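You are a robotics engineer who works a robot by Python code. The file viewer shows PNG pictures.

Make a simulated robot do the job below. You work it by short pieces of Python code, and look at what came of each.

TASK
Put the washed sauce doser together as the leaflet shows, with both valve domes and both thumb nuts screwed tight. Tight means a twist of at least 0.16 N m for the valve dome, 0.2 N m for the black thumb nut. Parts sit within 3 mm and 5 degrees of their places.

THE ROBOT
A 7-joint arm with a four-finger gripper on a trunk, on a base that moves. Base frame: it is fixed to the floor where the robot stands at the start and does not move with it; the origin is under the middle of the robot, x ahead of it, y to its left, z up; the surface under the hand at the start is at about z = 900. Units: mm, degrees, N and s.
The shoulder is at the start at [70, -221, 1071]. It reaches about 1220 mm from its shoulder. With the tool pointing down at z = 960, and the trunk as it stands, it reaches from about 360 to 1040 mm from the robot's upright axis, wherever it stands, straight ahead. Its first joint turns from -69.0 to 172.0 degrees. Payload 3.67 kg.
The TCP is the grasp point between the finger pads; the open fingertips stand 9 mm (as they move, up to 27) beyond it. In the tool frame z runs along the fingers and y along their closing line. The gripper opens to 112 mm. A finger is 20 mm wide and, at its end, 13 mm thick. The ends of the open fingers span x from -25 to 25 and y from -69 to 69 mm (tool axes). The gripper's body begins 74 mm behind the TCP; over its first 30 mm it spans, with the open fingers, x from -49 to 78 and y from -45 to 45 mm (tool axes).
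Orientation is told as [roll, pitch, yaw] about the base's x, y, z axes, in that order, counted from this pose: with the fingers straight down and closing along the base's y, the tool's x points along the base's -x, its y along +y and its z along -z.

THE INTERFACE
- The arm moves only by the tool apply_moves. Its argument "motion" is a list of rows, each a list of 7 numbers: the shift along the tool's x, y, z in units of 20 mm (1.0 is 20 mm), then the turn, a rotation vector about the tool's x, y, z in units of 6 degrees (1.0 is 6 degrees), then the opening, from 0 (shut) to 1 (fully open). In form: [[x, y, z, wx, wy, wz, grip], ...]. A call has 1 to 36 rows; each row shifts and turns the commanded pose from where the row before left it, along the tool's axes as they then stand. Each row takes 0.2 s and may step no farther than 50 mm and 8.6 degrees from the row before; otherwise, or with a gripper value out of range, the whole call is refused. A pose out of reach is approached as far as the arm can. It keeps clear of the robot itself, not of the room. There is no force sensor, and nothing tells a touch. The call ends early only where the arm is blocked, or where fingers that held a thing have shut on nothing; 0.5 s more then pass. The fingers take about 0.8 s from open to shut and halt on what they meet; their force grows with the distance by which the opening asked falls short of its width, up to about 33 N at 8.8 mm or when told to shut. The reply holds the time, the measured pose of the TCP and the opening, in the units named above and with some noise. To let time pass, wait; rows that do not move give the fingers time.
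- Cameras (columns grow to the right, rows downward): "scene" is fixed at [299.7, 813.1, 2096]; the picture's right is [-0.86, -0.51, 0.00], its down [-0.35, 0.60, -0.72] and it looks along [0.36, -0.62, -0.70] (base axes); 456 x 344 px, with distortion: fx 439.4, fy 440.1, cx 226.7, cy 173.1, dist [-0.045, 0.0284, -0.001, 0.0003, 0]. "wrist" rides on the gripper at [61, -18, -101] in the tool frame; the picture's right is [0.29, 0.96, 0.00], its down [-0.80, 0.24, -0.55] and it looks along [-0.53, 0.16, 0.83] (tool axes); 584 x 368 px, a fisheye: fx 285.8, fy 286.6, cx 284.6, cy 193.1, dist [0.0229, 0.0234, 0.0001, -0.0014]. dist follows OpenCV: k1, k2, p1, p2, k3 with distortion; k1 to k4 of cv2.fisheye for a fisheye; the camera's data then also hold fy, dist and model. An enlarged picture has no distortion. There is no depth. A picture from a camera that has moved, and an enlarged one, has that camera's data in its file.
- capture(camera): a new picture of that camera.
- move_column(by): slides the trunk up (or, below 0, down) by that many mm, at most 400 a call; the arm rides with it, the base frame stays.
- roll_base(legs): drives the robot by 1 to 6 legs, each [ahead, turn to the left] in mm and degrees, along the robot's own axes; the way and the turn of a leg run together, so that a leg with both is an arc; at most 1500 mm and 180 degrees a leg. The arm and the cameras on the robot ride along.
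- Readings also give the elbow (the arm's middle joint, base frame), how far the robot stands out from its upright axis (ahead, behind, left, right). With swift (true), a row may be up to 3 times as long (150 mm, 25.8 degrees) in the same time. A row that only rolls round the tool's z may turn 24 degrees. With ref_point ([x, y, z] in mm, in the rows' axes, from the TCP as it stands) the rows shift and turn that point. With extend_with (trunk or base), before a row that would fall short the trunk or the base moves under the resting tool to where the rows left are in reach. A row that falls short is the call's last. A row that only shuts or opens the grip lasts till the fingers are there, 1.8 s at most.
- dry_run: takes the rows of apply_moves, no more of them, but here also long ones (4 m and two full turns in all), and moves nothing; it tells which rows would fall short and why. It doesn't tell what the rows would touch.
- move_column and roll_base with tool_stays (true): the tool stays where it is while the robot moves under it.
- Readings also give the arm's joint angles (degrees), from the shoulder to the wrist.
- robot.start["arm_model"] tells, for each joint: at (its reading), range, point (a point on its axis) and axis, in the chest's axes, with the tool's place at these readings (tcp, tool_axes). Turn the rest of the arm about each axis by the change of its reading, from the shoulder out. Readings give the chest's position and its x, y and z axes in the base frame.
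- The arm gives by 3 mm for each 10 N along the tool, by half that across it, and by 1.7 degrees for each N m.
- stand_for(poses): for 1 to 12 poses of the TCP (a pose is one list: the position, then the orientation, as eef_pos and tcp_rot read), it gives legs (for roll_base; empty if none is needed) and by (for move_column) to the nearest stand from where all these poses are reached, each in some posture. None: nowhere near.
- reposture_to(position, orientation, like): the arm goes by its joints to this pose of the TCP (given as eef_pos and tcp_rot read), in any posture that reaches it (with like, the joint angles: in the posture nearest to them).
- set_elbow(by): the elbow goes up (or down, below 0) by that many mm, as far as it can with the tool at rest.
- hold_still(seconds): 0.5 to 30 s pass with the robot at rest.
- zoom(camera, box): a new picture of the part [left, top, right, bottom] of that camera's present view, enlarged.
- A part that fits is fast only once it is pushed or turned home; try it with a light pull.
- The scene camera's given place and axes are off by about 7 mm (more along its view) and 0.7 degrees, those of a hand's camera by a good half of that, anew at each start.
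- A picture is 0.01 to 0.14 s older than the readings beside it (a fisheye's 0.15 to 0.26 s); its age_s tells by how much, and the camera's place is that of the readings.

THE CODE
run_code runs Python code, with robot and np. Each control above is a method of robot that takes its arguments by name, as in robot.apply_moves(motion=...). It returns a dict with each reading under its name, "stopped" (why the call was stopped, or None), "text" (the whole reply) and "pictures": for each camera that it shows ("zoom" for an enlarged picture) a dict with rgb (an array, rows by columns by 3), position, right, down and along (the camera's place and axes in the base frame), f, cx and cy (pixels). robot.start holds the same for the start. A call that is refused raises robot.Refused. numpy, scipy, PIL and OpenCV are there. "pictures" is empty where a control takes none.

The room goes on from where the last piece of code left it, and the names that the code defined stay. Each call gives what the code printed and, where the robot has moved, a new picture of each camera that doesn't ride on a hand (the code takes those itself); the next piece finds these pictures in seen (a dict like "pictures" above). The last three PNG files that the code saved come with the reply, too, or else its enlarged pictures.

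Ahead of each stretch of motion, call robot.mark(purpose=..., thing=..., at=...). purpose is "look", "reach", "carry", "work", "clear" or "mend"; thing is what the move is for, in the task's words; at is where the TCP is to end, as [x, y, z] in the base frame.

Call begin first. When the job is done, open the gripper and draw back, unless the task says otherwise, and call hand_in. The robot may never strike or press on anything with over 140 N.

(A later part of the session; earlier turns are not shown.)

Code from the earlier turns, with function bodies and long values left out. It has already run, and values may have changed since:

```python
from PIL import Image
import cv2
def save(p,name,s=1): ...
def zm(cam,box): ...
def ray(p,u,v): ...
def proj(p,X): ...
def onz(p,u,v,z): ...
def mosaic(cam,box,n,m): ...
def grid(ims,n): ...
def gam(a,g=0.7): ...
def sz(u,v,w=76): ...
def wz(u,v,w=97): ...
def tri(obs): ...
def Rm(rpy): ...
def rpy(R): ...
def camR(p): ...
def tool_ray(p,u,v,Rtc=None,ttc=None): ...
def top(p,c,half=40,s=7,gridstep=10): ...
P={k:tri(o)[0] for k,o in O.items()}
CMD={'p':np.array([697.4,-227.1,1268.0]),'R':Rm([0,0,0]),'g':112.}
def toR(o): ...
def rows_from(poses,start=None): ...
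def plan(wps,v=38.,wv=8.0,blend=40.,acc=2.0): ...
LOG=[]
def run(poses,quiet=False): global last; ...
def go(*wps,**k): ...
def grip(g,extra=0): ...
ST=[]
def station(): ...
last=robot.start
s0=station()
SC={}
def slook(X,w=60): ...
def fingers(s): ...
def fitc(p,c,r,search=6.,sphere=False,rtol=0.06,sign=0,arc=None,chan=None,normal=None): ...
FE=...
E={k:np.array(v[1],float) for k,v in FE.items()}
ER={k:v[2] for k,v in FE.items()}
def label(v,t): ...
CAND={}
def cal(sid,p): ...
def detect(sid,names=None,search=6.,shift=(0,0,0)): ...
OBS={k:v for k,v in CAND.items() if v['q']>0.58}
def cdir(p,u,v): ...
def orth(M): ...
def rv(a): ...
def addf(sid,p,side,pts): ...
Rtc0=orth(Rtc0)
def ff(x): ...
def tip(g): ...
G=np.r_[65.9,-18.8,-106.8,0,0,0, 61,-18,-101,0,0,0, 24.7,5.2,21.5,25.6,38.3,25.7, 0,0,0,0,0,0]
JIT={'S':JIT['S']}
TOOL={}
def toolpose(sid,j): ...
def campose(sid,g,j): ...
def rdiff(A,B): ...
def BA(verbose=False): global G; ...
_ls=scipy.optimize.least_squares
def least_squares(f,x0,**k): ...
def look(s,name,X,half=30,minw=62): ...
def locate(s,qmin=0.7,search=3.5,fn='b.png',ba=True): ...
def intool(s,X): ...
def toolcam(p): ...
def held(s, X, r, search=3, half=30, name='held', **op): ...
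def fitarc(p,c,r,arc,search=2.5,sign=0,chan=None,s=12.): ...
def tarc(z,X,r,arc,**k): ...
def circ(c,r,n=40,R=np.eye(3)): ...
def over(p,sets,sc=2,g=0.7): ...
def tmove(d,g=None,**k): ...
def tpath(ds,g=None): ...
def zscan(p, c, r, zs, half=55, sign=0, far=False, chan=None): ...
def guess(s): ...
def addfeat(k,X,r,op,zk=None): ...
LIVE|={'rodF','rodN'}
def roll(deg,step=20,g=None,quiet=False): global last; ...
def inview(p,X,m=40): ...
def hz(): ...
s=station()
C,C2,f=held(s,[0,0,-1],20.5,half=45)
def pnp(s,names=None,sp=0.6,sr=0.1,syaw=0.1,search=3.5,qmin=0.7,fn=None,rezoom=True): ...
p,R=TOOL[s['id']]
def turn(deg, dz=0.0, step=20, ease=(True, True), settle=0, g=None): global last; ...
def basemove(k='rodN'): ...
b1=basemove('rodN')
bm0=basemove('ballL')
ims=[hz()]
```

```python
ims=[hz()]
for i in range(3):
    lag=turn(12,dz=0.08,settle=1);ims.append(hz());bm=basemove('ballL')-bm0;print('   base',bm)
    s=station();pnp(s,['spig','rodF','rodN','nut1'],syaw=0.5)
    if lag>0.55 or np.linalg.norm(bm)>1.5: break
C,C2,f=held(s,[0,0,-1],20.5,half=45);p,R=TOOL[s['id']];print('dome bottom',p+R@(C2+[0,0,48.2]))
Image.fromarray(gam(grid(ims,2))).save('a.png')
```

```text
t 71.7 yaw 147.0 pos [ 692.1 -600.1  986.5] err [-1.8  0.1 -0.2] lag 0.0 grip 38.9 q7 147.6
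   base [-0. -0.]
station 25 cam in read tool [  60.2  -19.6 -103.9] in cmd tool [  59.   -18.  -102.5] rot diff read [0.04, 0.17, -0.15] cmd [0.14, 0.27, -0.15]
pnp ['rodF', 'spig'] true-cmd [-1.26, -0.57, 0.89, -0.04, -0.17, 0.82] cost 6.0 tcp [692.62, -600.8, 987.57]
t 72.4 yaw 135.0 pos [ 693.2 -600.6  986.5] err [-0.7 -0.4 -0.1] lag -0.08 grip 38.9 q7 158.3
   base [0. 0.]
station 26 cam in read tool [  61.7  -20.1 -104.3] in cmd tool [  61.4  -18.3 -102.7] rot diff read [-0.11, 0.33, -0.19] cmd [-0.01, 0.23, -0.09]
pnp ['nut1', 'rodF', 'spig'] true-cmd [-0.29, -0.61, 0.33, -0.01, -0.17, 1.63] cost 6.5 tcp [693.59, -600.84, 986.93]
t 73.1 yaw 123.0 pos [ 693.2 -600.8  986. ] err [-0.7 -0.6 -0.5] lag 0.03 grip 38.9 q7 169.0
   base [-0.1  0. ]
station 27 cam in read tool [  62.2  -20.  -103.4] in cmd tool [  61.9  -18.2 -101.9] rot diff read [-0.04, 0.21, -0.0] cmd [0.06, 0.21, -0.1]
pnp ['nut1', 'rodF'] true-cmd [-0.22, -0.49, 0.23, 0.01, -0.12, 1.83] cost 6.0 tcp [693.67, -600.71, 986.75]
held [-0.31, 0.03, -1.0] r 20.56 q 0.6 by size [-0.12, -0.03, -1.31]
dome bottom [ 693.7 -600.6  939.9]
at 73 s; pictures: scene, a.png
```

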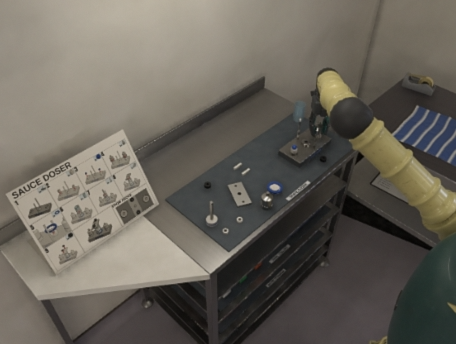

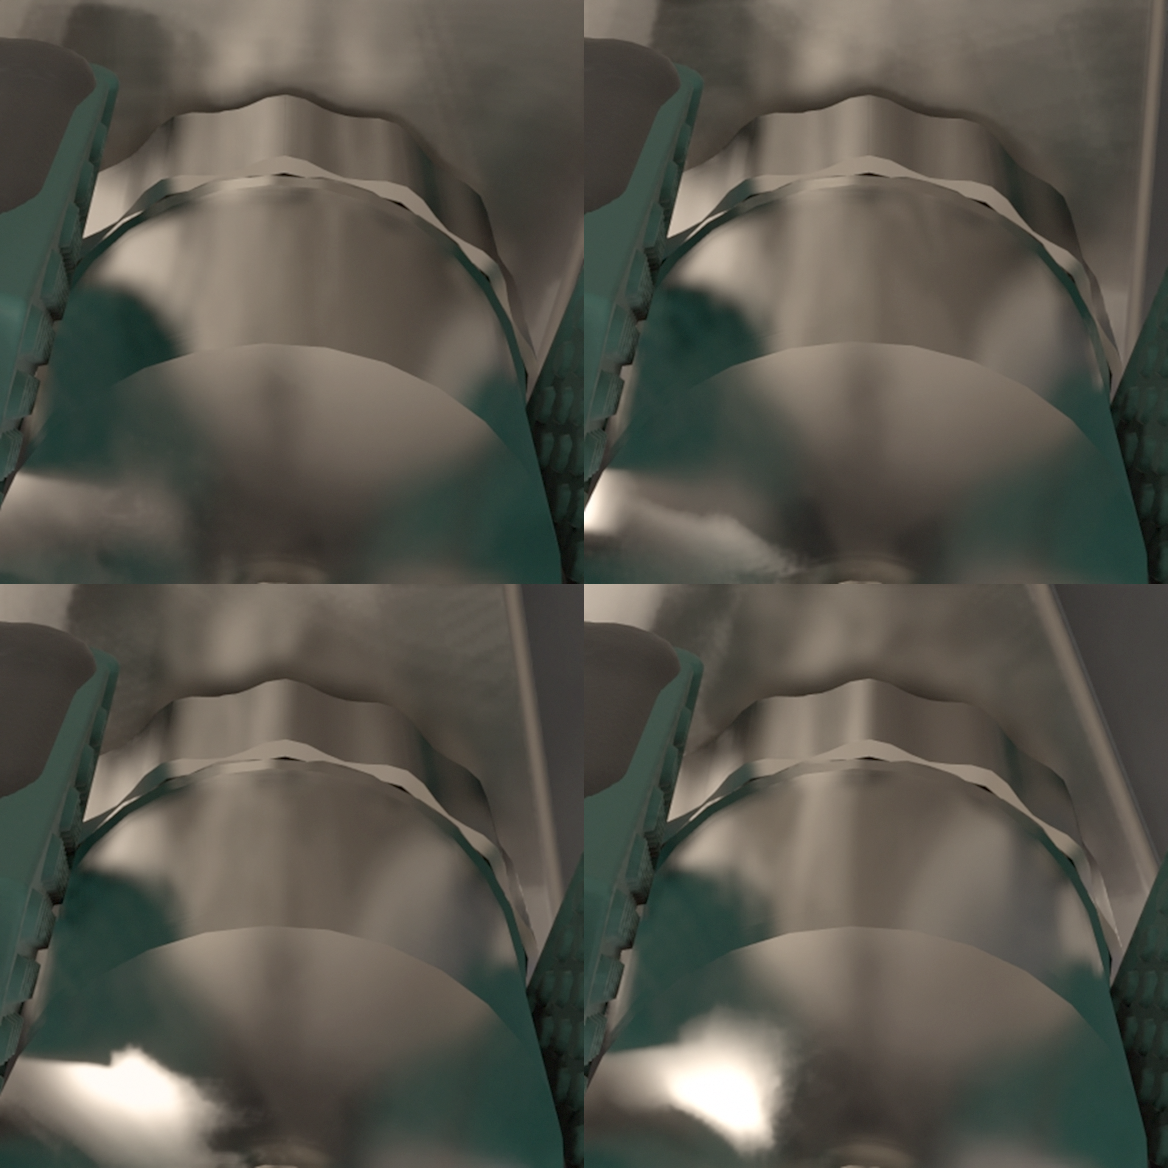

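```python
grip(52)
turn(-400,step=23)
grip(35.5)
ims=[hz()]
for d in (85,85,62,62,39,39,25):
    lag=turn(d,dz=d/360*2.45,step=23);ims.append(hz());bm=basemove('ballL')-bm0;print('   base',bm)
    if lag>0.25 or np.linalg.norm(bm)>1.5: break
Image.fromarray(cv2.resize(gam(grid(ims,4)),None,fx=.7,fy=.7)).save('a.png')
```

```text
t 73.6 cmd [ 693.9 -600.2  986.5] [  0.   0. 123.] | err [0.1 0.5 0.6] [-0.1  0.   0.1] grip 51.6
t 77.9 yaw 163.0 pos [ 694.4 -600.5  986.9] err [ 0.5 -0.3  0.4] lag 0.44 grip 51.6 q7 -154.6
t 78.4 cmd [ 693.9 -600.2  986.5] [  0.   0. 163.] | err [ 1.8 -1.2  1.2] [ 0.1  0.2 -0. ] grip 38.4
t 79.8 yaw 78.0 pos [ 694.3 -600.9  986.1] err [ 0.4 -0.7  0.1] lag -0.18 grip 38.4 q7 -78.9
   base [-0.  0.]
t 81.2 yaw -7.0 pos [ 694.4 -601.7  985.8] err [ 0.5 -1.5  0.4] lag -0.15 grip 38.4 q7 -11.8
   base [-0.1  0. ]
t 82.4 yaw -69.0 pos [ 694.  -601.8  985.7] err [ 0.1 -1.6  0.7] lag -0.39 grip 38.4 q7 34.1
   base [0. 0.]
t 83.5 yaw -131.0 pos [ 694.2 -601.1  985.8] err [ 0.3 -0.9  1.2] lag -0.41 grip 38.4 q7 80.2
   base [-0.   0.1]
t 84.4 yaw -170.0 pos [ 693.3 -601.3  986.2] err [-0.6 -1.1  2. ] lag -0.07 grip 38.4 q7 111.1
   base [-0.  0.]
t 85.3 yaw 151.0 pos [ 694.  -601.4  985.6] err [ 0.1 -1.1  1.6] lag 0.01 grip 38.4 q7 144.4
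   base [0. 0.]
t 86.4 yaw 126.0 pos [ 693.9 -601.4  985.6] err [ 0.  -1.2  1.7] lag -0.11 grip 38.5 q7 166.5
   base [-0.  0.]
at 86 s; pictures: scene, a.png
```

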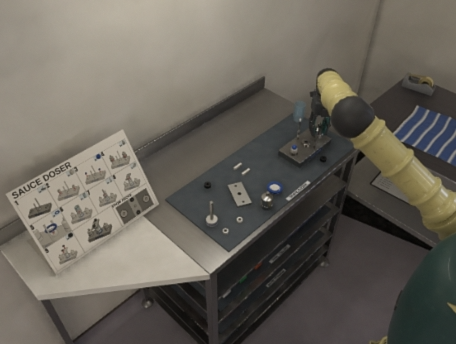

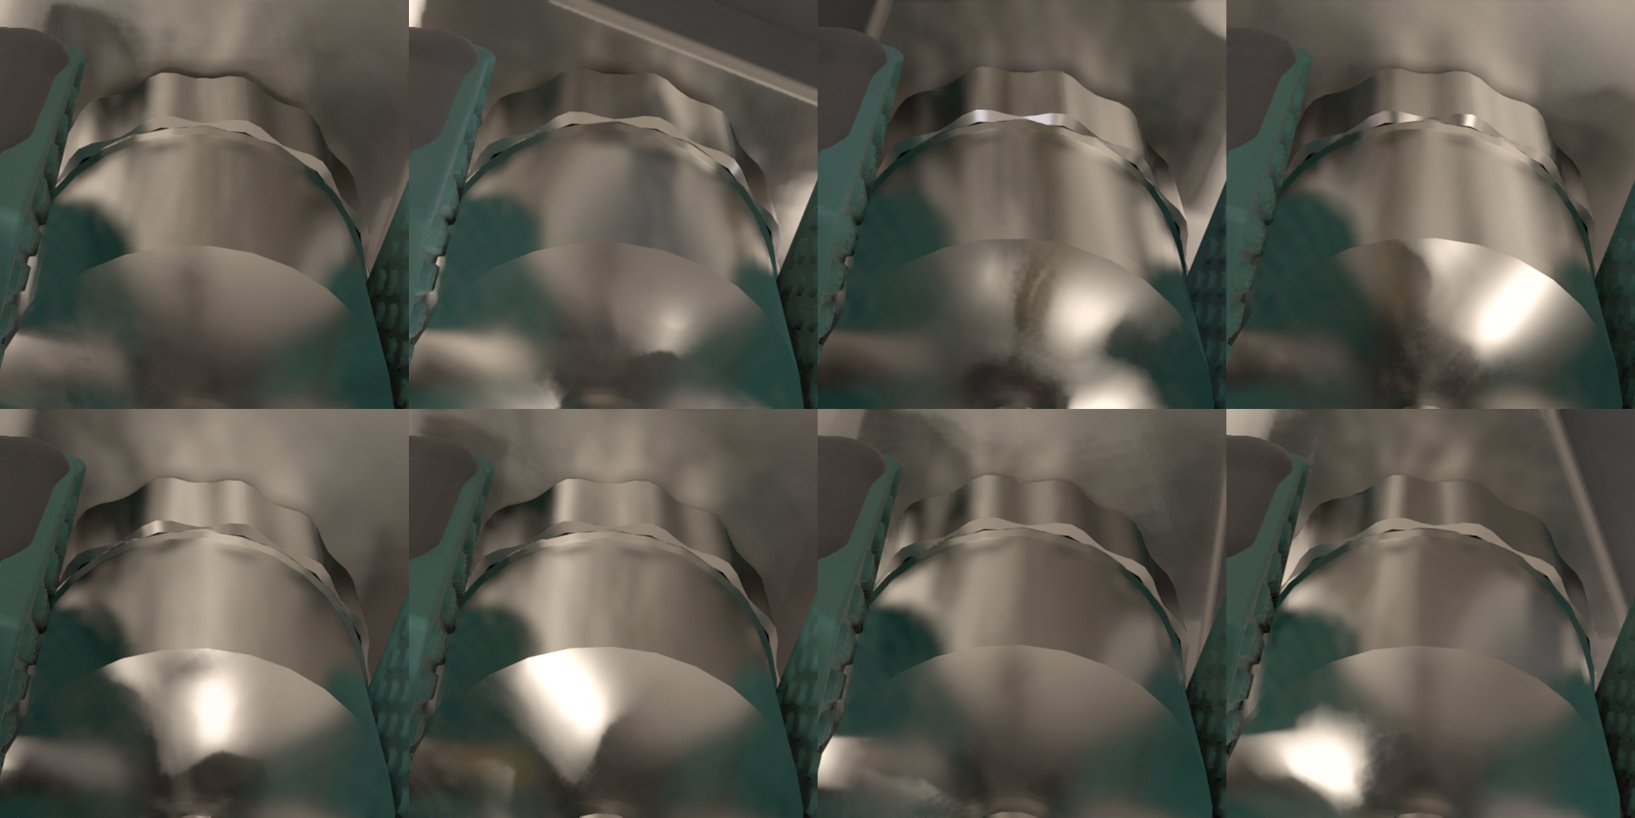

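```python
s=station();pnp(s,['spig','rodF','rodN','nut1'],syaw=2)
C,C2,f=held(s,[0,0,-1],20.5,half=45);p,R=TOOL[s['id']];print('dome bottom',p+R@(C2+[0,0,48.2]))
Ct,Ct2,f=held(s,[0,0,-23],5.52,name='tip');print('tip',p+R@Ct2)
Q=E['sockR']
Image.fromarray(over(cal('S',slook(E['sockR'],30)),[circ([Q[0],Q[1],937],22,30)],g=0.6)).save('c.png')
save(s['w'],'a.png',2)
```

```text
station 28 cam in read tool [  61.1  -17.8 -100.7] in cmd tool [  62.3  -17.2 -102.8] rot diff read [-0.15, 0.21, -0.11] cmd [0.05, 0.11, -0.01]
pnp ['nut1', 'rodF'] true-cmd [-0.32, -0.5, 0.99, 0.12, -0.17, -0.0] cost 2.6 tcp [693.56, -600.73, 984.81]
held [0.07, -0.12, -1.0] r 20.46 q 0.6 by size [-0.05, -0.08, -0.81]
dome bottom [ 693.7 -600.5  937.4]
held [0.03, -0.2, -23.0] r 5.49 q 0.86 by size [-0.27, -0.11, -22.61]
tip [ 693.4 -600.5 1007.4]
at 86 s; pictures: c.png, a.png
```

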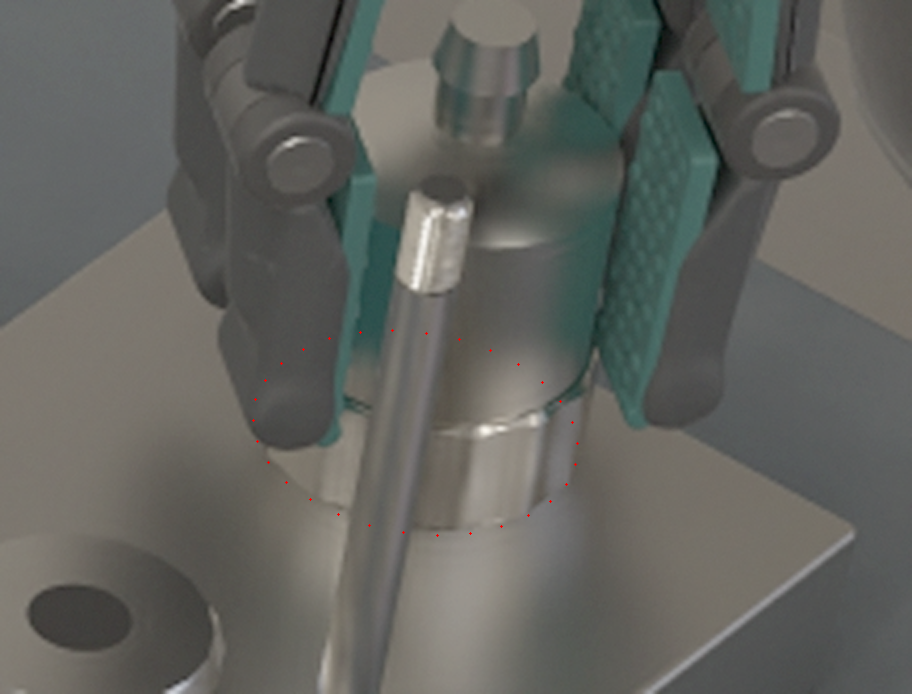

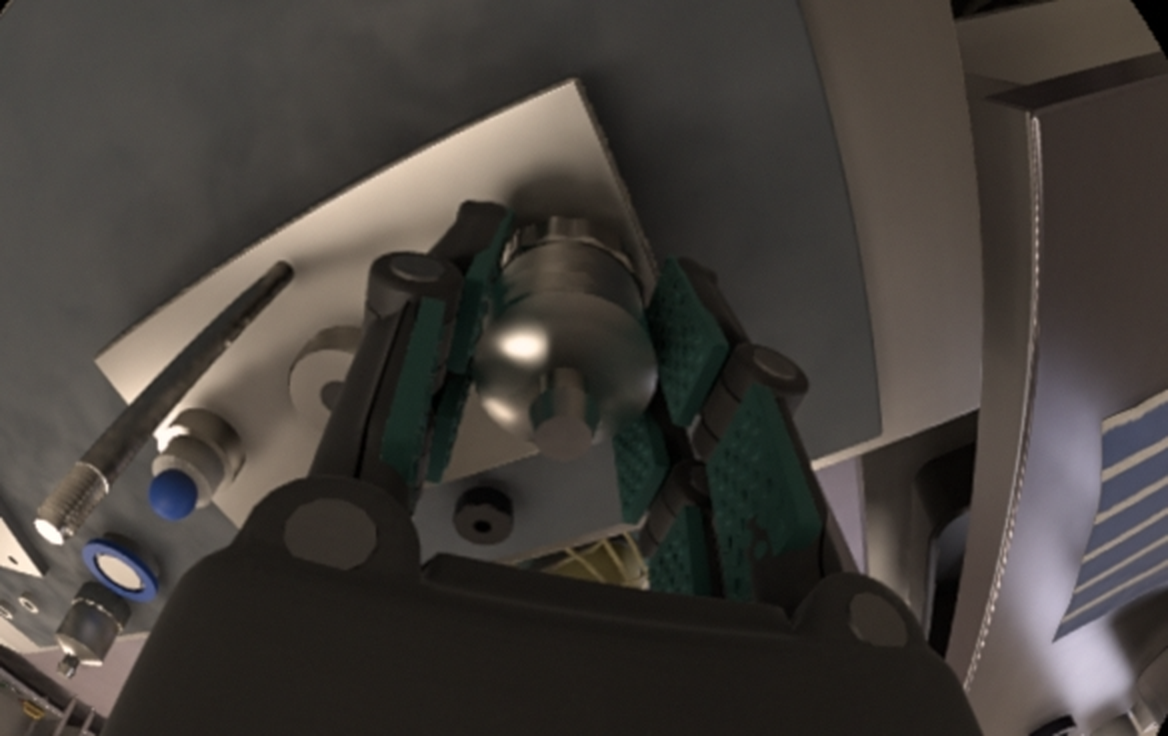

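```python
run([(CMD['p']+[0,0,0.8],CMD['R'],52)])
turn(-292,step=23)
grip(34.5)
ims=[hz()]
for d in (32,24,24,24,24,24,24):
    lag=turn(d,dz=0.05,step=16,settle=2);ims.append(hz());bm=basemove('ballL')-bm0;print('   base',bm)
    if lag>0.3 or np.linalg.norm(bm)>1.0: break
Image.fromarray(cv2.resize(gam(grid(ims,4)),None,fx=.7,fy=.7)).save('a.png')
```

```text
t 87.3 cmd [ 693.9 -600.2  984.6] [  0.   0. 126.] | err [ 0.4 -0.7  1.4] [-0.2 -0.1 -0.1] grip 51.7
t 90.5 yaw 58.0 pos [ 694.  -600.7  985.2] err [ 0.1 -0.5  0.6] lag 0.41 grip 51.7 q7 -62.3
t 91.3 cmd [ 693.9 -600.2  984.6] [ 0.  0. 58.] | err [-1.1  0.9  0.8] [ 0.1  0.1 -0.2] grip 39.1
t 92.4 yaw 26.0 pos [ 694.6 -601.   984.7] err [ 0.7 -0.8  0.1] lag 0.39 grip 38.5 q7 -37.3
   base [-0.  0.]
at 92 s; pictures: scene, a.png
```

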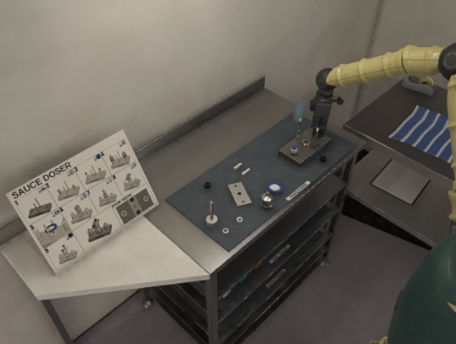

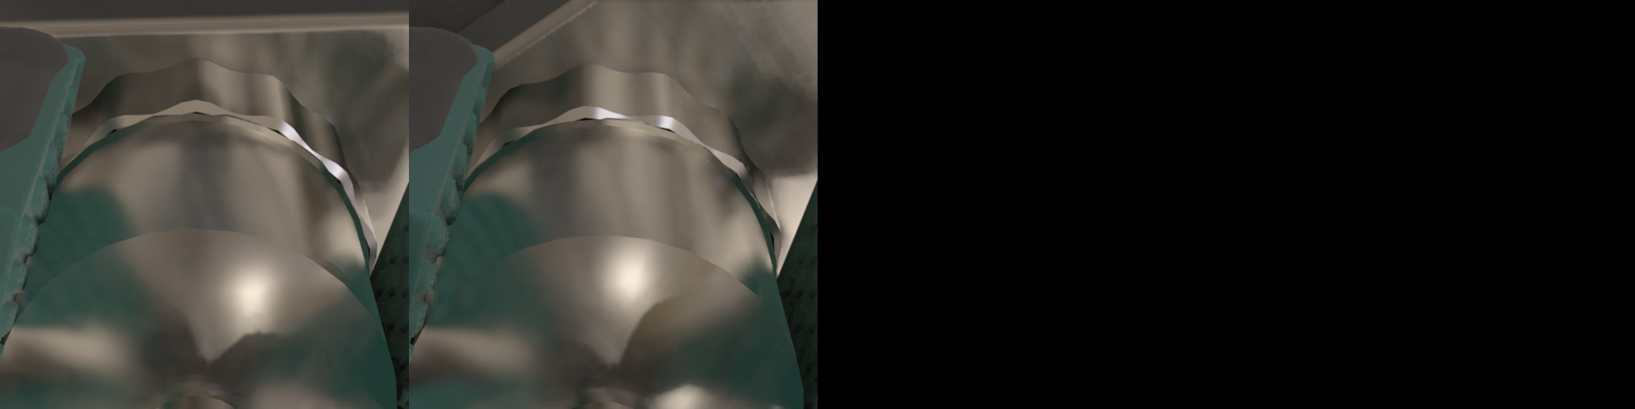

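```python
grip(31)
ims=[hz()]
lag=turn(8,settle=3);ims.append(hz());print('   base',basemove('ballL')-bm0)
s=station();pnp(s,['spig','rodF','rodN','ring','dome2','sr1','sr2'],syaw=1)
Image.fromarray(gam(grid(ims,2))).save('a.png')
```

```text
t 93.0 cmd [ 693.9 -600.2  984.6] [ 0.  0. 26.] | err [ 0.8 -0.9  0.6] [0.  0.1 0.2] grip 38.5
t 94.1 yaw 18.0 pos [ 693.9 -601.5  985.3] err [ 0.  -1.3  0.7] lag 0.69 grip 38.9 q7 -31.6
   base [-0.  0.]
station 29 cam in read tool [  62.7  -18.  -101.8] in cmd tool [  62.3  -19.8 -102.2] rot diff read [-0.16, 0.21, -0.13] cmd [-0.16, 0.11, -0.83]
pnp ['sr2'] true-cmd [0.03, -1.28, 0.53, 0.02, -0.05, 0.83] cost 0.5 tcp [693.91, -601.5, 985.1]
at 94 s; pictures: scene, a.png
```

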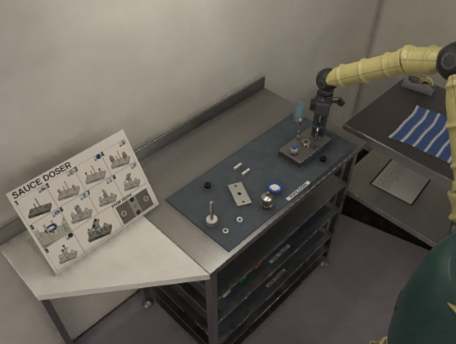

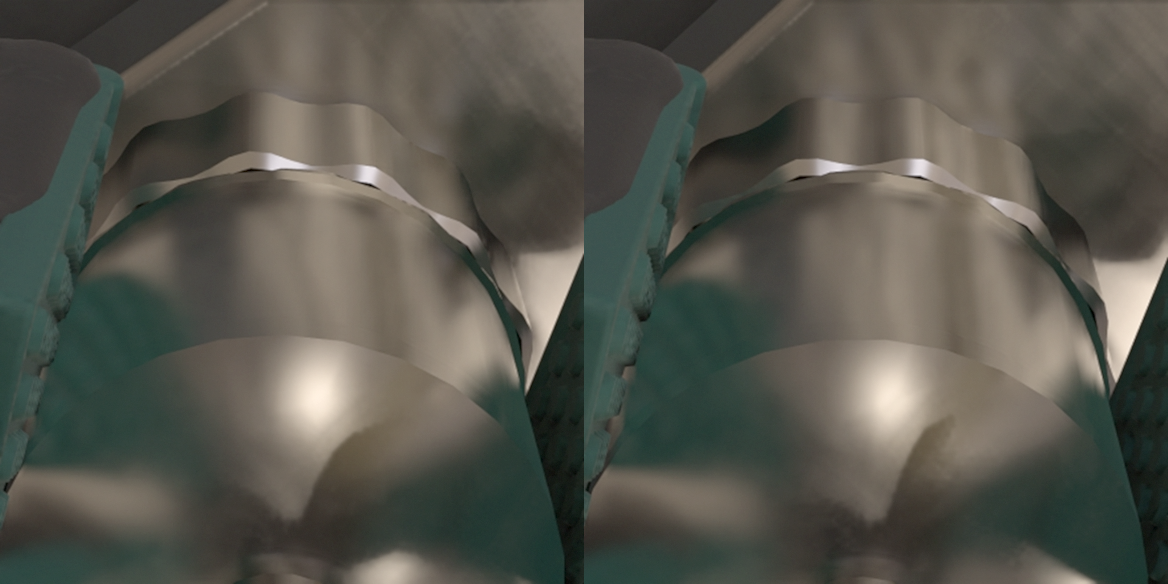

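```python
robot.mark(purpose='clear',thing='first valve dome',at=[694,-600,1100])
grip(58)
D=E['dome2']
robot.mark(purpose='reach',thing='second valve dome',at=[D[0],D[1],953])
go(([*CMD['p'][:2],1110],18,58),([703,-430,1110],55,58),([D[0],D[1]-.4,1060],105,58),([D[0],D[1]-.4,953],110,58),v=40,blend=35)
addfeat('domeR',[*E['sockR'][:2],1007.3],5.52,{})
s=station();pnp(s);print(intool(s,E['dome2']))
save(s['w'],'a.png',2);save(slook(E['spig'],70),'c.png',2)
print(last['joint angles'],[(rpy(l[0]['R'])[2],l[1]['joint angles']) for l in LOG if abs(l[0]['p'][1]+450)<3][-1])
```

```text
t 94.7 cmd [ 693.9 -600.2  984.6] [ 0.  0. 18.] | err [-0.8  0.2 -1.2] [0.  0.1 0.3] grip 57.8
t 99.0 cmd [ 709.9 -171.7  953. ] [  0.   0. 110.] | err [0.8 1.  0.3] [0.2 0.  0.1] grip 57.8
station 30 cam in read tool [  62.7  -17.7 -101.1] in cmd tool [  62.   -19.2 -101.3] rot diff read [-0.14, 0.15, -0.07] cmd [-0.34, 0.16, -0.17]
pnp ['dome2', 'ph1', 'ph2', 'ph3', 'ring', 'sr2'] true-cmd [1.5, 0.32, -0.88, -0.11, 0.24, 0.1] cost 3.4 tcp [711.45, -171.38, 952.12]
[ -0.6   1.5 -24.3]
[144.9, 19.2, 22.9, 107.4, -37.6, -50.6, -74.5] (np.float64(19.999999999999996), [150.9, 17.8, -9.1, 97.7, -13.8, -50.9, -27.9])
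at 99 s; pictures: scene, a.png, c.png
```

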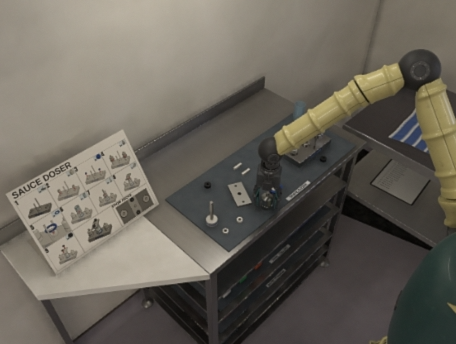

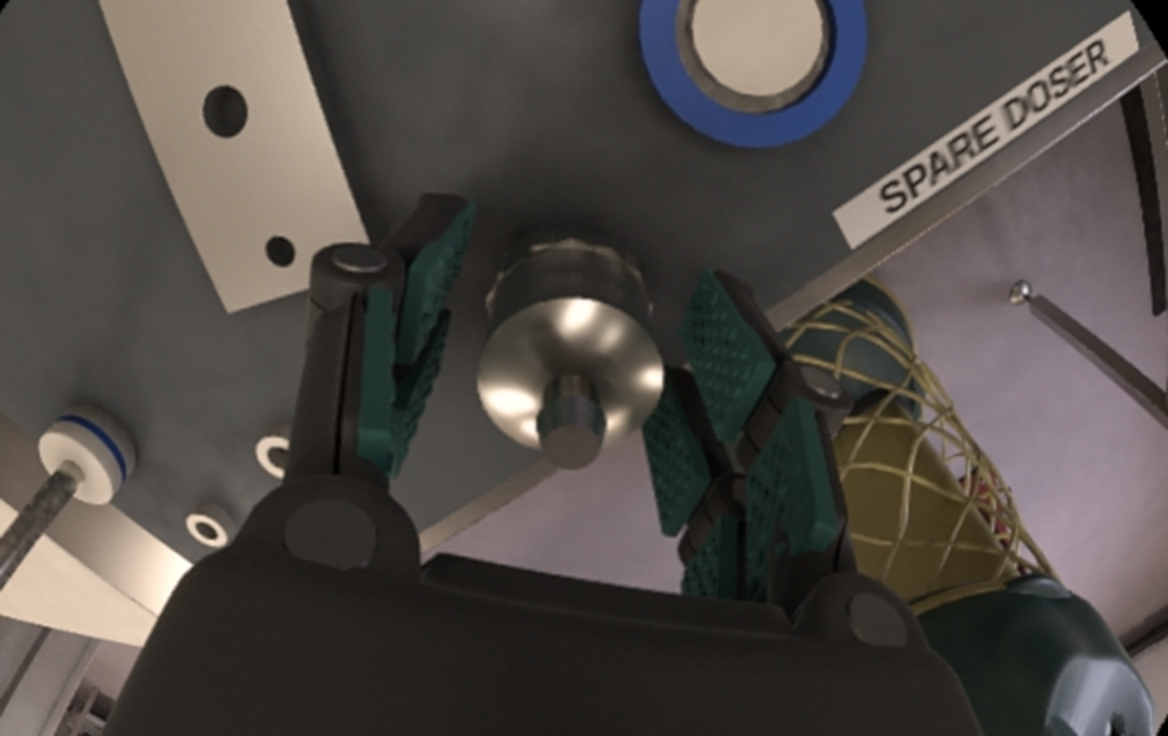

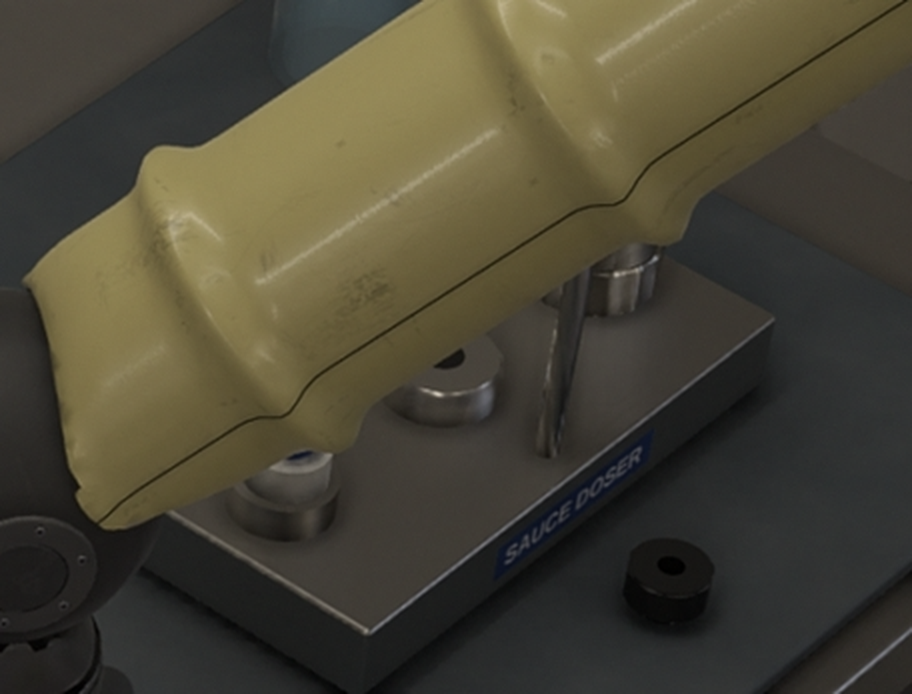

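```python
s30=s;look(s,'pisthead',[836,-4,925],40);look(s,'post',E['ring'],45)
LIVE.discard('dome2')
tpath([[-0.4,1.1,-1.0]],48);grip(0)
s=station();C,C2,f=held(s,[0,0,-1],20.5,half=40)
assert 36<last['grip_width']<43 and np.hypot(*C2[:2])<2
Q=E['sockL'];tg=Q[:2]+[0.3,0.5]
robot.mark(purpose='carry',thing='second valve dome',at=[Q[0],Q[1],992])
go(([*CMD['p'][:2],1055],110),([*tg,1058],175),([*tg,1001],175),v=36,blend=25)
LIVE.discard('ballL')
s=station();pnp(s);T=intool(s,E['sockL']);print(T)
C,C2,f=held(s,[0,0,-1],20.5,half=45);held(s,[0,0,C2[2]-22.1],5.52,name='tip')
save(s['w'],'a.png',2);print(last['joint angles'])
```

```text
t 99.7 cmd [ 708.8 -171.7  954. ] [  0.   0. 110.] | err [1.  1.7 0. ] [0.2 0.  0. ] grip 47.9
t 101.1 cmd [ 708.8 -171.7  954. ] [  0.   0. 110.] | err [ 1.1  1.2 -0.1] [ 0.2 -0.1  0.1] grip 39.0
station 31 cam in read tool [  62.2  -17.2 -101.3] in cmd tool [  61.6  -19.1 -101. ] rot diff read [-0.06, 0.22, -0.21] cmd [-0.26, 0.12, -0.31]
held [-0.1, 0.06, -1.0] r 20.47 q 0.63 by size [-0.21, 0.09, -0.82]
t 105.0 cmd [ 732.7 -449.1 1001. ] [  0.   0. 175.] | err [ 0.3  0.1 -0.3] [ 0.3 -0.1  0. ] grip 39.0
station 32 cam in read tool [  61.8  -18.6 -100.8] in cmd tool [  62.3  -19.3 -100.3] rot diff read [-0.14, 0.28, -0.27] cmd [-0.44, 0.18, -0.27]
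pnp ['domeR', 'ring', 'rodF'] true-cmd [0.45, -2.05, -1.64, -0.19, -0.01, 0.1] cost 9.5 tcp [733.12, -451.11, 999.36]
[-0.9 -1.6 50. ]
held [-0.07, 0.05, -1.0] r 20.48 q 0.72 by size [-0.13, 0.07, -0.9]
held [-0.13, 0.15, -23.0] r 5.51 q 0.78 by size [-0.29, 0.2, -22.79]
[146.6, 48.1, 24.5, 97.2, -56.9, -72.1, -152.2]
at 105 s; pictures: scene, a.png
```

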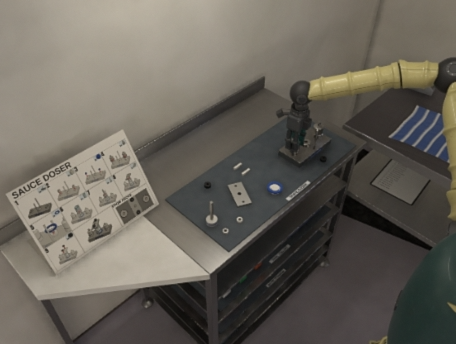

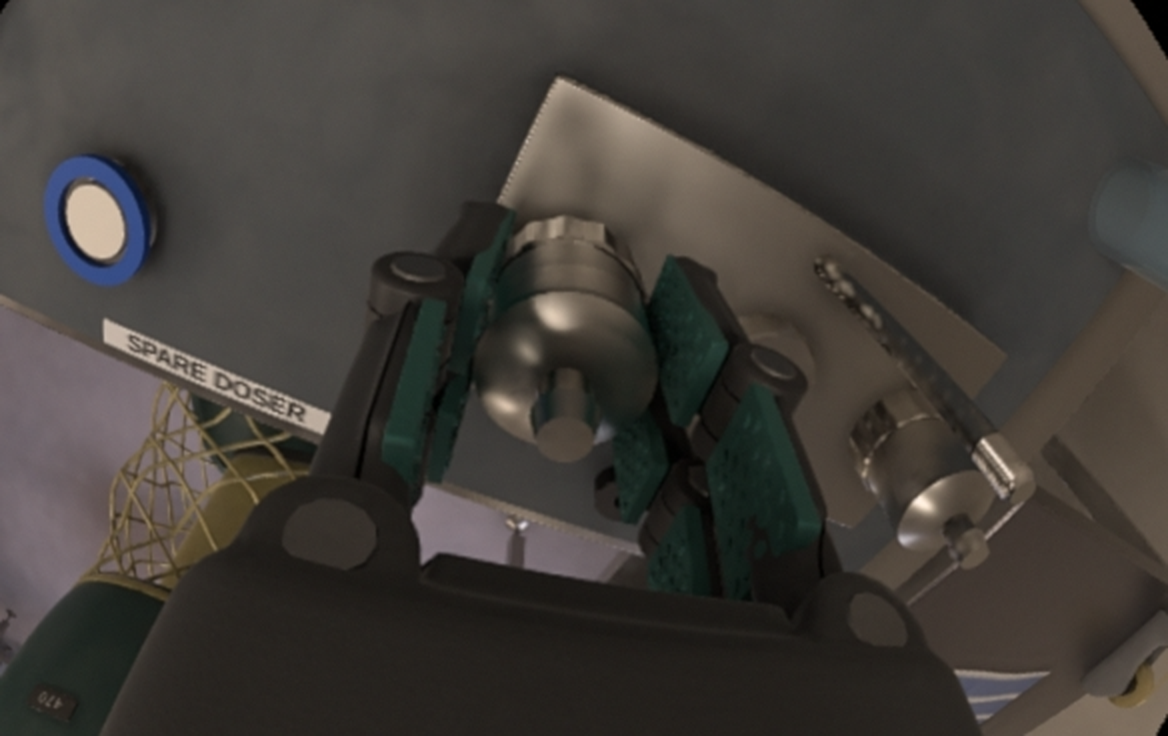

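```python
def settle(t=0.5):
    global last
    last=robot.hold_still(seconds=t)
settle()
s=station();pnp(s,fn='b.png');T=intool(s,E['sockL']);print(T)
p,R=TOOL[s['id']]
Image.fromarray(over(cal('S',slook(E['sockL']+[0,0,15],30)),[circ(E['sockL']-[0,0,12.2],17.03,20),circ(p+R@(C2+[0,0,48.2]),22,30),circ(p+R@(C2),20.5,30)])).save('c.png')
```

```text
station 33 cam in read tool [  61.8  -18.8 -100.9] in cmd tool [  62.2  -19.1 -100.3] rot diff read [-0.22, 0.28, -0.26] cmd [-0.42, 0.18, -0.26]
pnp ['domeR', 'ring', 'rodF'] true-cmd [0.58, -0.86, -1.07, -0.17, -0.01, 0.09] cost 3.6 tcp [733.26, -449.92, 999.93]
[-0.9 -0.4 50.5]
at 105 s; pictures: scene, b.png, c.png
```

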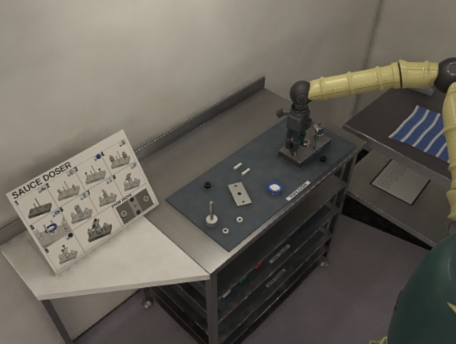

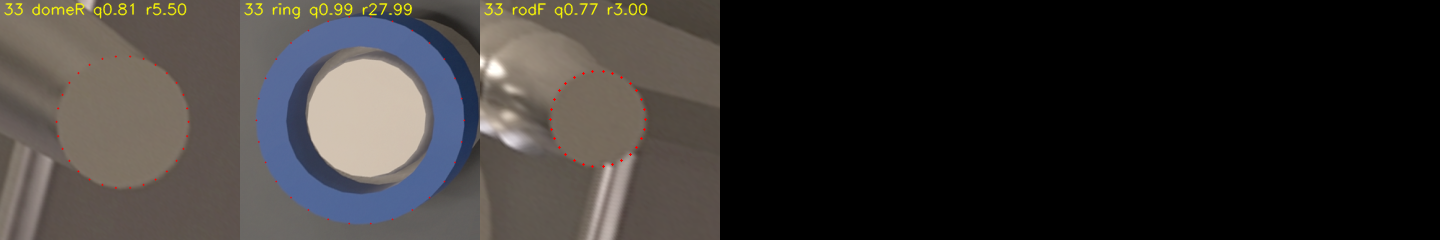

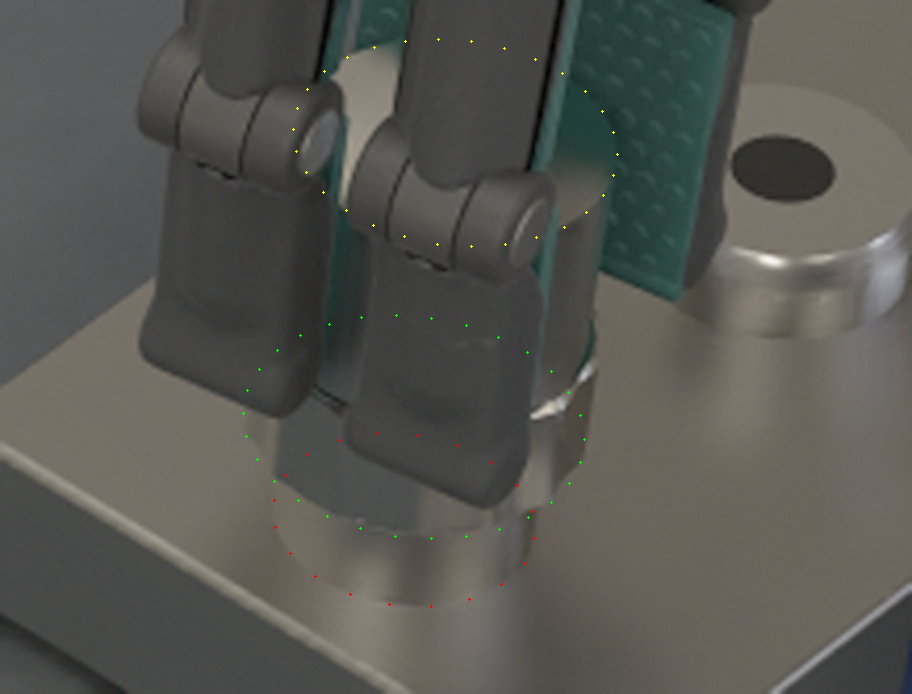

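```python
tpath([[-0.7,-0.4,2],[-0.7,-0.4,4.5],[-0.7,-0.4,7.5],[-0.7,-0.4,10.5],[-0.7,-0.4,12.5]])
s=station();pnp(s);T=intool(s,E['sockL']);print(T)
C,C2,f=held(s,[0,0,-1],20.5,half=45);p,R=TOOL[s['id']];print('dome bottom',p+R@(C2+[0,0,48.2]))
save(slook(E['sockL'],60),'a.png',1.5)
```

```text
t 106.6 cmd [ 732.  -448.6  988.5] [  0.   0. 175.] | err [ 0.8 -0.3  4.2] [0.3 0.1 0. ] grip 39.0
station 34 cam in read tool [  60.3  -17.8 -101.9] in cmd tool [  60.9  -18.1 -106.1] rot diff read [0.01, 0.18, -0.18] cmd [-0.29, 0.27, -0.18]
pnp ['domeR', 'ring', 'rodF'] true-cmd [0.45, -0.8, 4.03, -0.21, -0.16, 0.07] cost 2.9 tcp [732.46, -449.4, 992.53]
[-0.2  0.  43.1]
held [0.22, 0.03, -1.0] r 20.42 q 0.73 by size [-0.04, 0.1, -0.57]
dome bottom [ 732.5 -449.7  944.9]
at 107 s; pictures: scene, a.png
```

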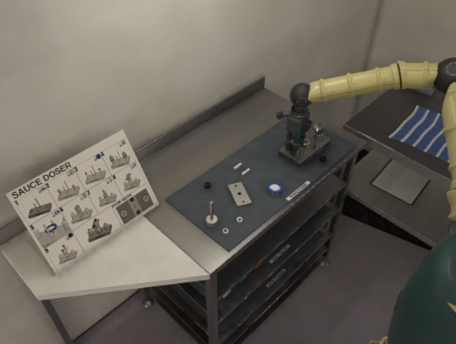

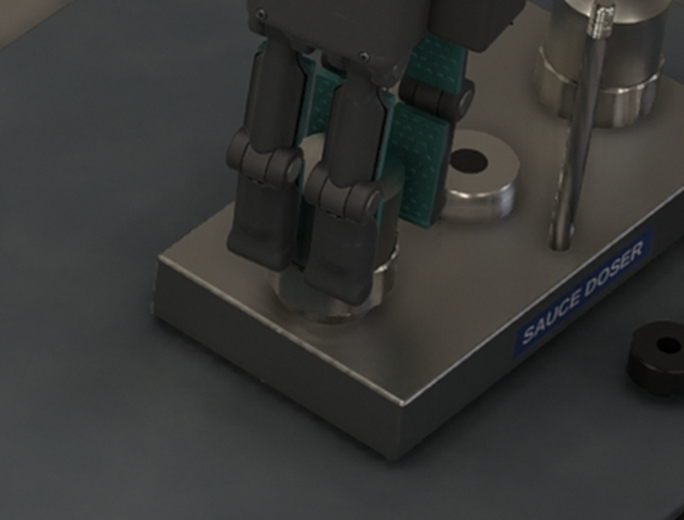

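```python
robot.mark(purpose='work',thing='second valve dome',at=[732.4,-449.5,985])
turn(390,step=23,settle=2)
def domez():
    s=station();pnp(s,syaw=2);C,C2,f=held(s,[0,0,-1],20.5,half=45);p,R=TOOL[s['id']];b=p+R@(C2+[0,0,48.2]);print('dome bottom',b);return b
b=domez();print(basemove('rodN'))
save(slook(E['sockL'],60),'a.png',1)
```

```text
t 110.9 yaw 145.0 pos [ 731.3 -450.   990.7] err [-0.7 -1.4  2.2] lag -0.31 grip 39.0 q7 160.2
station 35 cam in read tool [  60.9  -20.  -101.9] in cmd tool [  61.   -17.5 -104.1] rot diff read [0.07, 0.15, -0.13] cmd [-0.04, 0.65, 0.17]
pnp ['domeR', 'ring', 'rodF', 'spig'] true-cmd [0.34, -1.17, 1.09, -0.13, -0.41, -0.25] cost 7.5 tcp [732.35, -449.77, 989.59]
held [0.06, -0.11, -1.0] r 20.49 q 0.6 by size [0.01, -0.1, -0.93]
dome bottom [ 732.8 -449.8  942.3]
[-0.2  0.9]
at 111 s; pictures: scene, a.png
```

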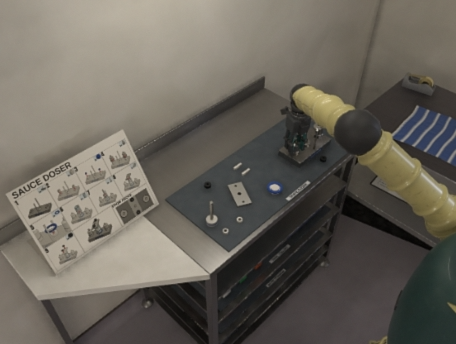

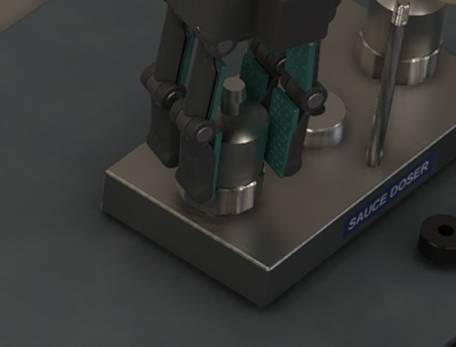

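```python
run([(CMD['p']+[0.2,-0.5,1.0],CMD['R'],52)])
turn(-400,step=23);grip(34.5)
lag=turn(400,dz=2.6,step=23)
assert lag<0.4
grip(52);turn(-400,step=23);grip(34.5)
ims=[hz()]
lag=turn(345,dz=2.2,step=23,settle=2);ims.append(hz())
b=domez()
Image.fromarray(gam(grid(ims,2))).save('a.png')
```

```text
t 112.5 cmd [ 732.2 -449.1  989.5] [  0.   0. 145.] | err [0.8 1.6 0.8] [-0.1  0.2  0. ] grip 52.1
t 116.8 yaw -175.0 pos [ 731.1 -451.2  991.1] err [-1.1 -2.1  1.6] lag 0.08 grip 52.1 q7 -161.1
t 117.3 cmd [ 732.2 -449.1  989.5] [   0.    0. -175.] | err [-0.7 -1.3  0.8] [0.  0.2 0.1] grip 39.6
t 121.5 yaw 145.0 pos [ 731.9 -450.   987.4] err [-0.3 -0.9  0.5] lag -0.38 grip 38.7 q7 160.3
t 122.1 cmd [ 732.2 -449.1  986.9] [  0.   0. 145.] | err [ 0.8 -0.3  0. ] [0.2 0.  0.1] grip 51.6
t 126.2 yaw -175.0 pos [ 732.  -448.7  987. ] err [-0.2  0.4  0.1] lag 0.28 grip 51.6 q7 -161.3
t 127.0 cmd [ 732.2 -449.1  986.9] [   0.    0. -175.] | err [ 0.3 -0.2  0.2] [ 0.1 -0.2  0.2] grip 38.4
t 130.9 yaw -160.0 pos [ 732.4 -449.8  986.8] err [ 0.2 -0.7  2.1] lag -0.17 grip 38.4 q7 114.1
station 36 cam in read tool [  60.9  -18.2 -101.9] in cmd tool [  60.9  -17.3 -103.8] rot diff read [-0.1, 0.18, -0.2] cmd [0.0, 0.38, 0.0]
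pnp ['nut1', 'ring'] true-cmd [0.22, -0.41, 1.24, 0.15, -0.19, -0.15] cost 1.3 tcp [732.43, -449.51, 985.94]
held [0.8, -0.28, -1.0] r 20.25 q 0.63 by size [0.01, -0.05, 0.3]
dome bottom [ 732.6 -449.3  937.4]
at 131 s; pictures: scene, a.png
```

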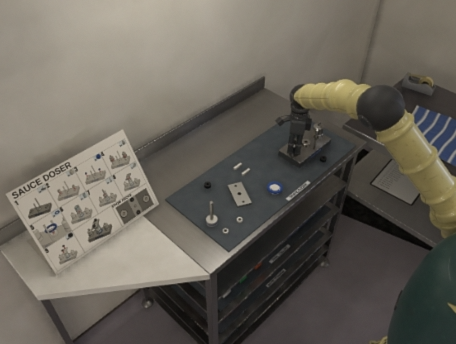

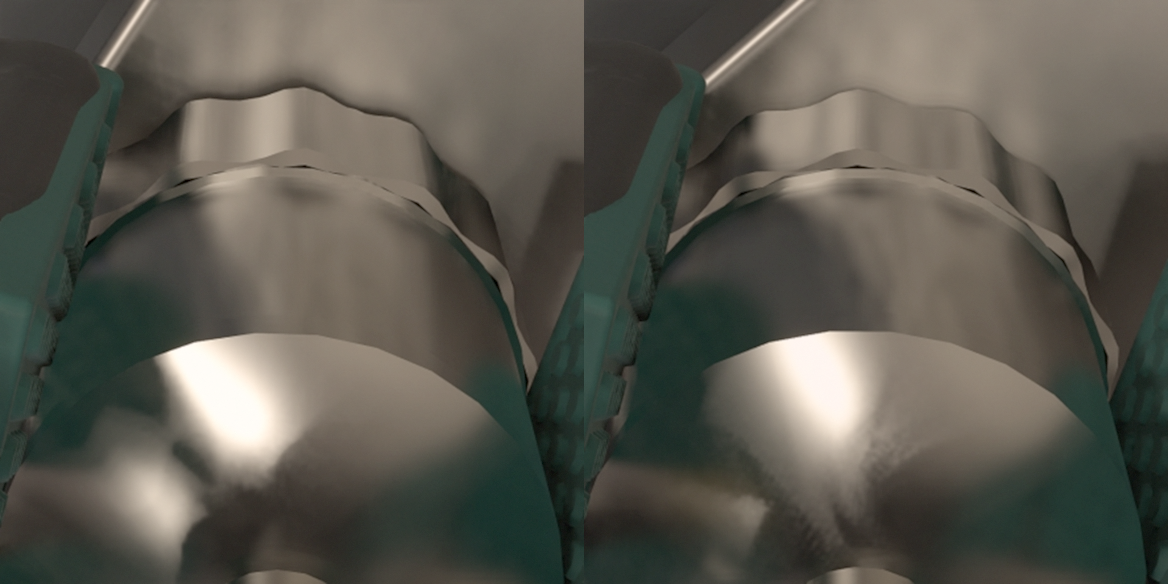

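```python
ims=[hz()]
for d in (34,12,12):
    lag=turn(d,step=18,settle=3,g=31);ims.append(hz())
    if lag>0.55: break
b=domez();print(basemove('rodN'),basemove('spig'))
Image.fromarray(gam(grid(ims,2))).save('a.png')
```

```text
t 132.2 yaw 166.0 pos [ 733.  -449.5  985.8] err [ 0.8 -0.4  1.1] lag 0.39 grip 38.4 q7 142.0
t 133.3 yaw 154.0 pos [ 732.4 -448.7  986.5] err [0.2 0.4 1.8] lag 1.03 grip 38.9 q7 151.6
station 37 cam in read tool [  60.   -18.5 -101.6] in cmd tool [  60.6  -19.3 -103.2] rot diff read [-0.09, 0.33, -0.21] cmd [0.01, 0.23, -1.21]
pnp ['domeR', 'ring', 'rodF', 'spig'] true-cmd [0.77, -0.71, 1.23, 0.12, -0.06, 1.09] cost 12.6 tcp [732.99, -449.81, 985.93]
held [0.72, -0.31, -1.0] r 20.25 q 0.66 by size [-0.09, -0.08, 0.32]
dome bottom [ 733.  -449.6  937.4]
[-0.3  1.3] [-0.5  0.6]
at 133 s; pictures: scene, a.png
```

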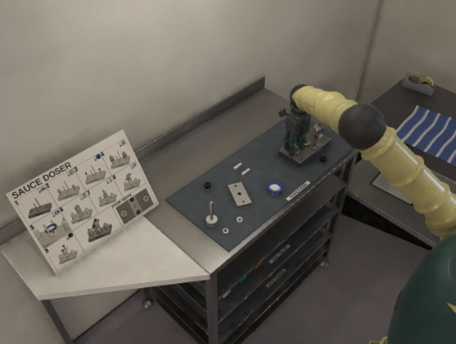

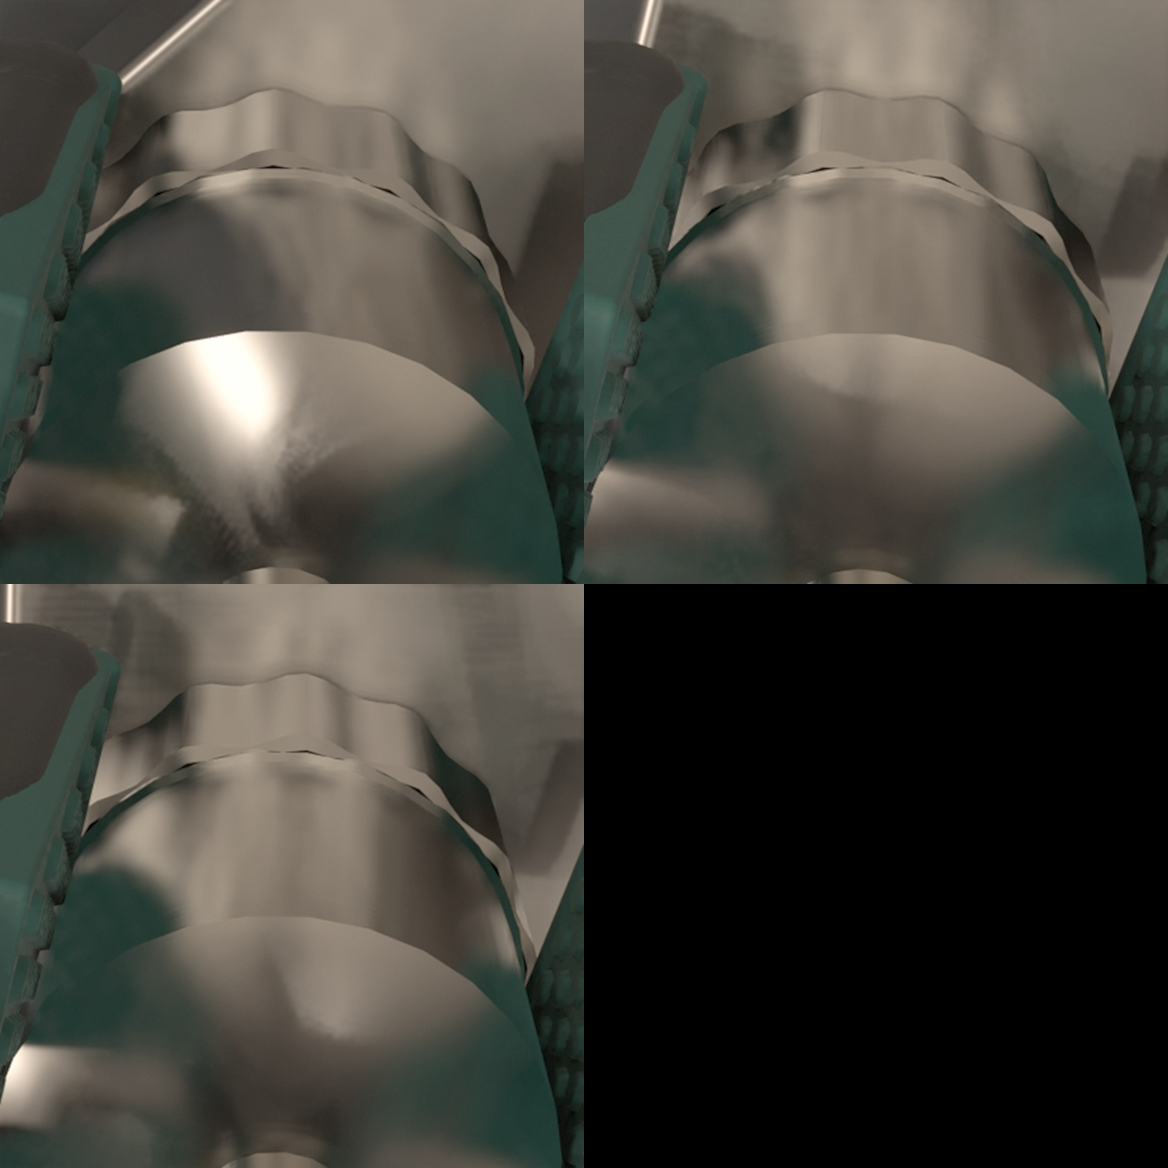

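```python
Q=E['ring'];print(Q)
ims=[]
for sid in (11,13,33):
    z=cal(sid,ST[sid]['z']['post'])
    f=fitc(z,Q,19.7,1.5,chan=None);print('inner',f['C']-Q,f['r'],f['q'])
    print(zscan(z,Q,28.05,np.arange(905,920,.1),chan=1))
    f=fitc(z,Q-[0,0,1],16,3);print('post',f['C']-Q,f['r'],f['q'])
    ims.append(over(z,[circ(Q,28.05),circ([Q[0],Q[1],915],28.05),circ([Q[0],Q[1],906],23)],sc=1))
Image.fromarray(grid(ims,3)).save('a.png')
z=look(s,'glass',[815,-700,950],70);zs_=cal('S',SC['glass'])
Image.fromarray(gam(grid([z if z is not None else SC['glass'],SC['glass'],s0['z']['glass']],3))).save('b.png')
```

```text
[ 719.2 -257.5  921.4]
inner [ 0. -0.  0.] 19.830355624536725 0.9111111111111111
[(916.4, 4.76), (910.5, 0.33), (912.2, 0.17), (912.9, 0.14)]
post [ 0.2 -0.7 -1. ] 15.922888572676158 1.0
inner [0.  0.3 0. ] 19.464266264532984 0.5111111111111111
[(916.3, 5.32), (908.5, 0.49), (914.0, 0.16), (913.8, 0.16)]
post [ 0.2 -0.9 -1. ] 15.93197220094684 1.0
inner [-0. -0.  0.] 19.82954475869906 0.8777777777777778
[(916.5, 4.62), (911.6, 0.35), (908.3, 0.18), (913.5, 0.16)]
post [ 0.2 -0.7 -1. ] 15.92477227895594 1.0
at 133 s; pictures: a.png, b.png
```

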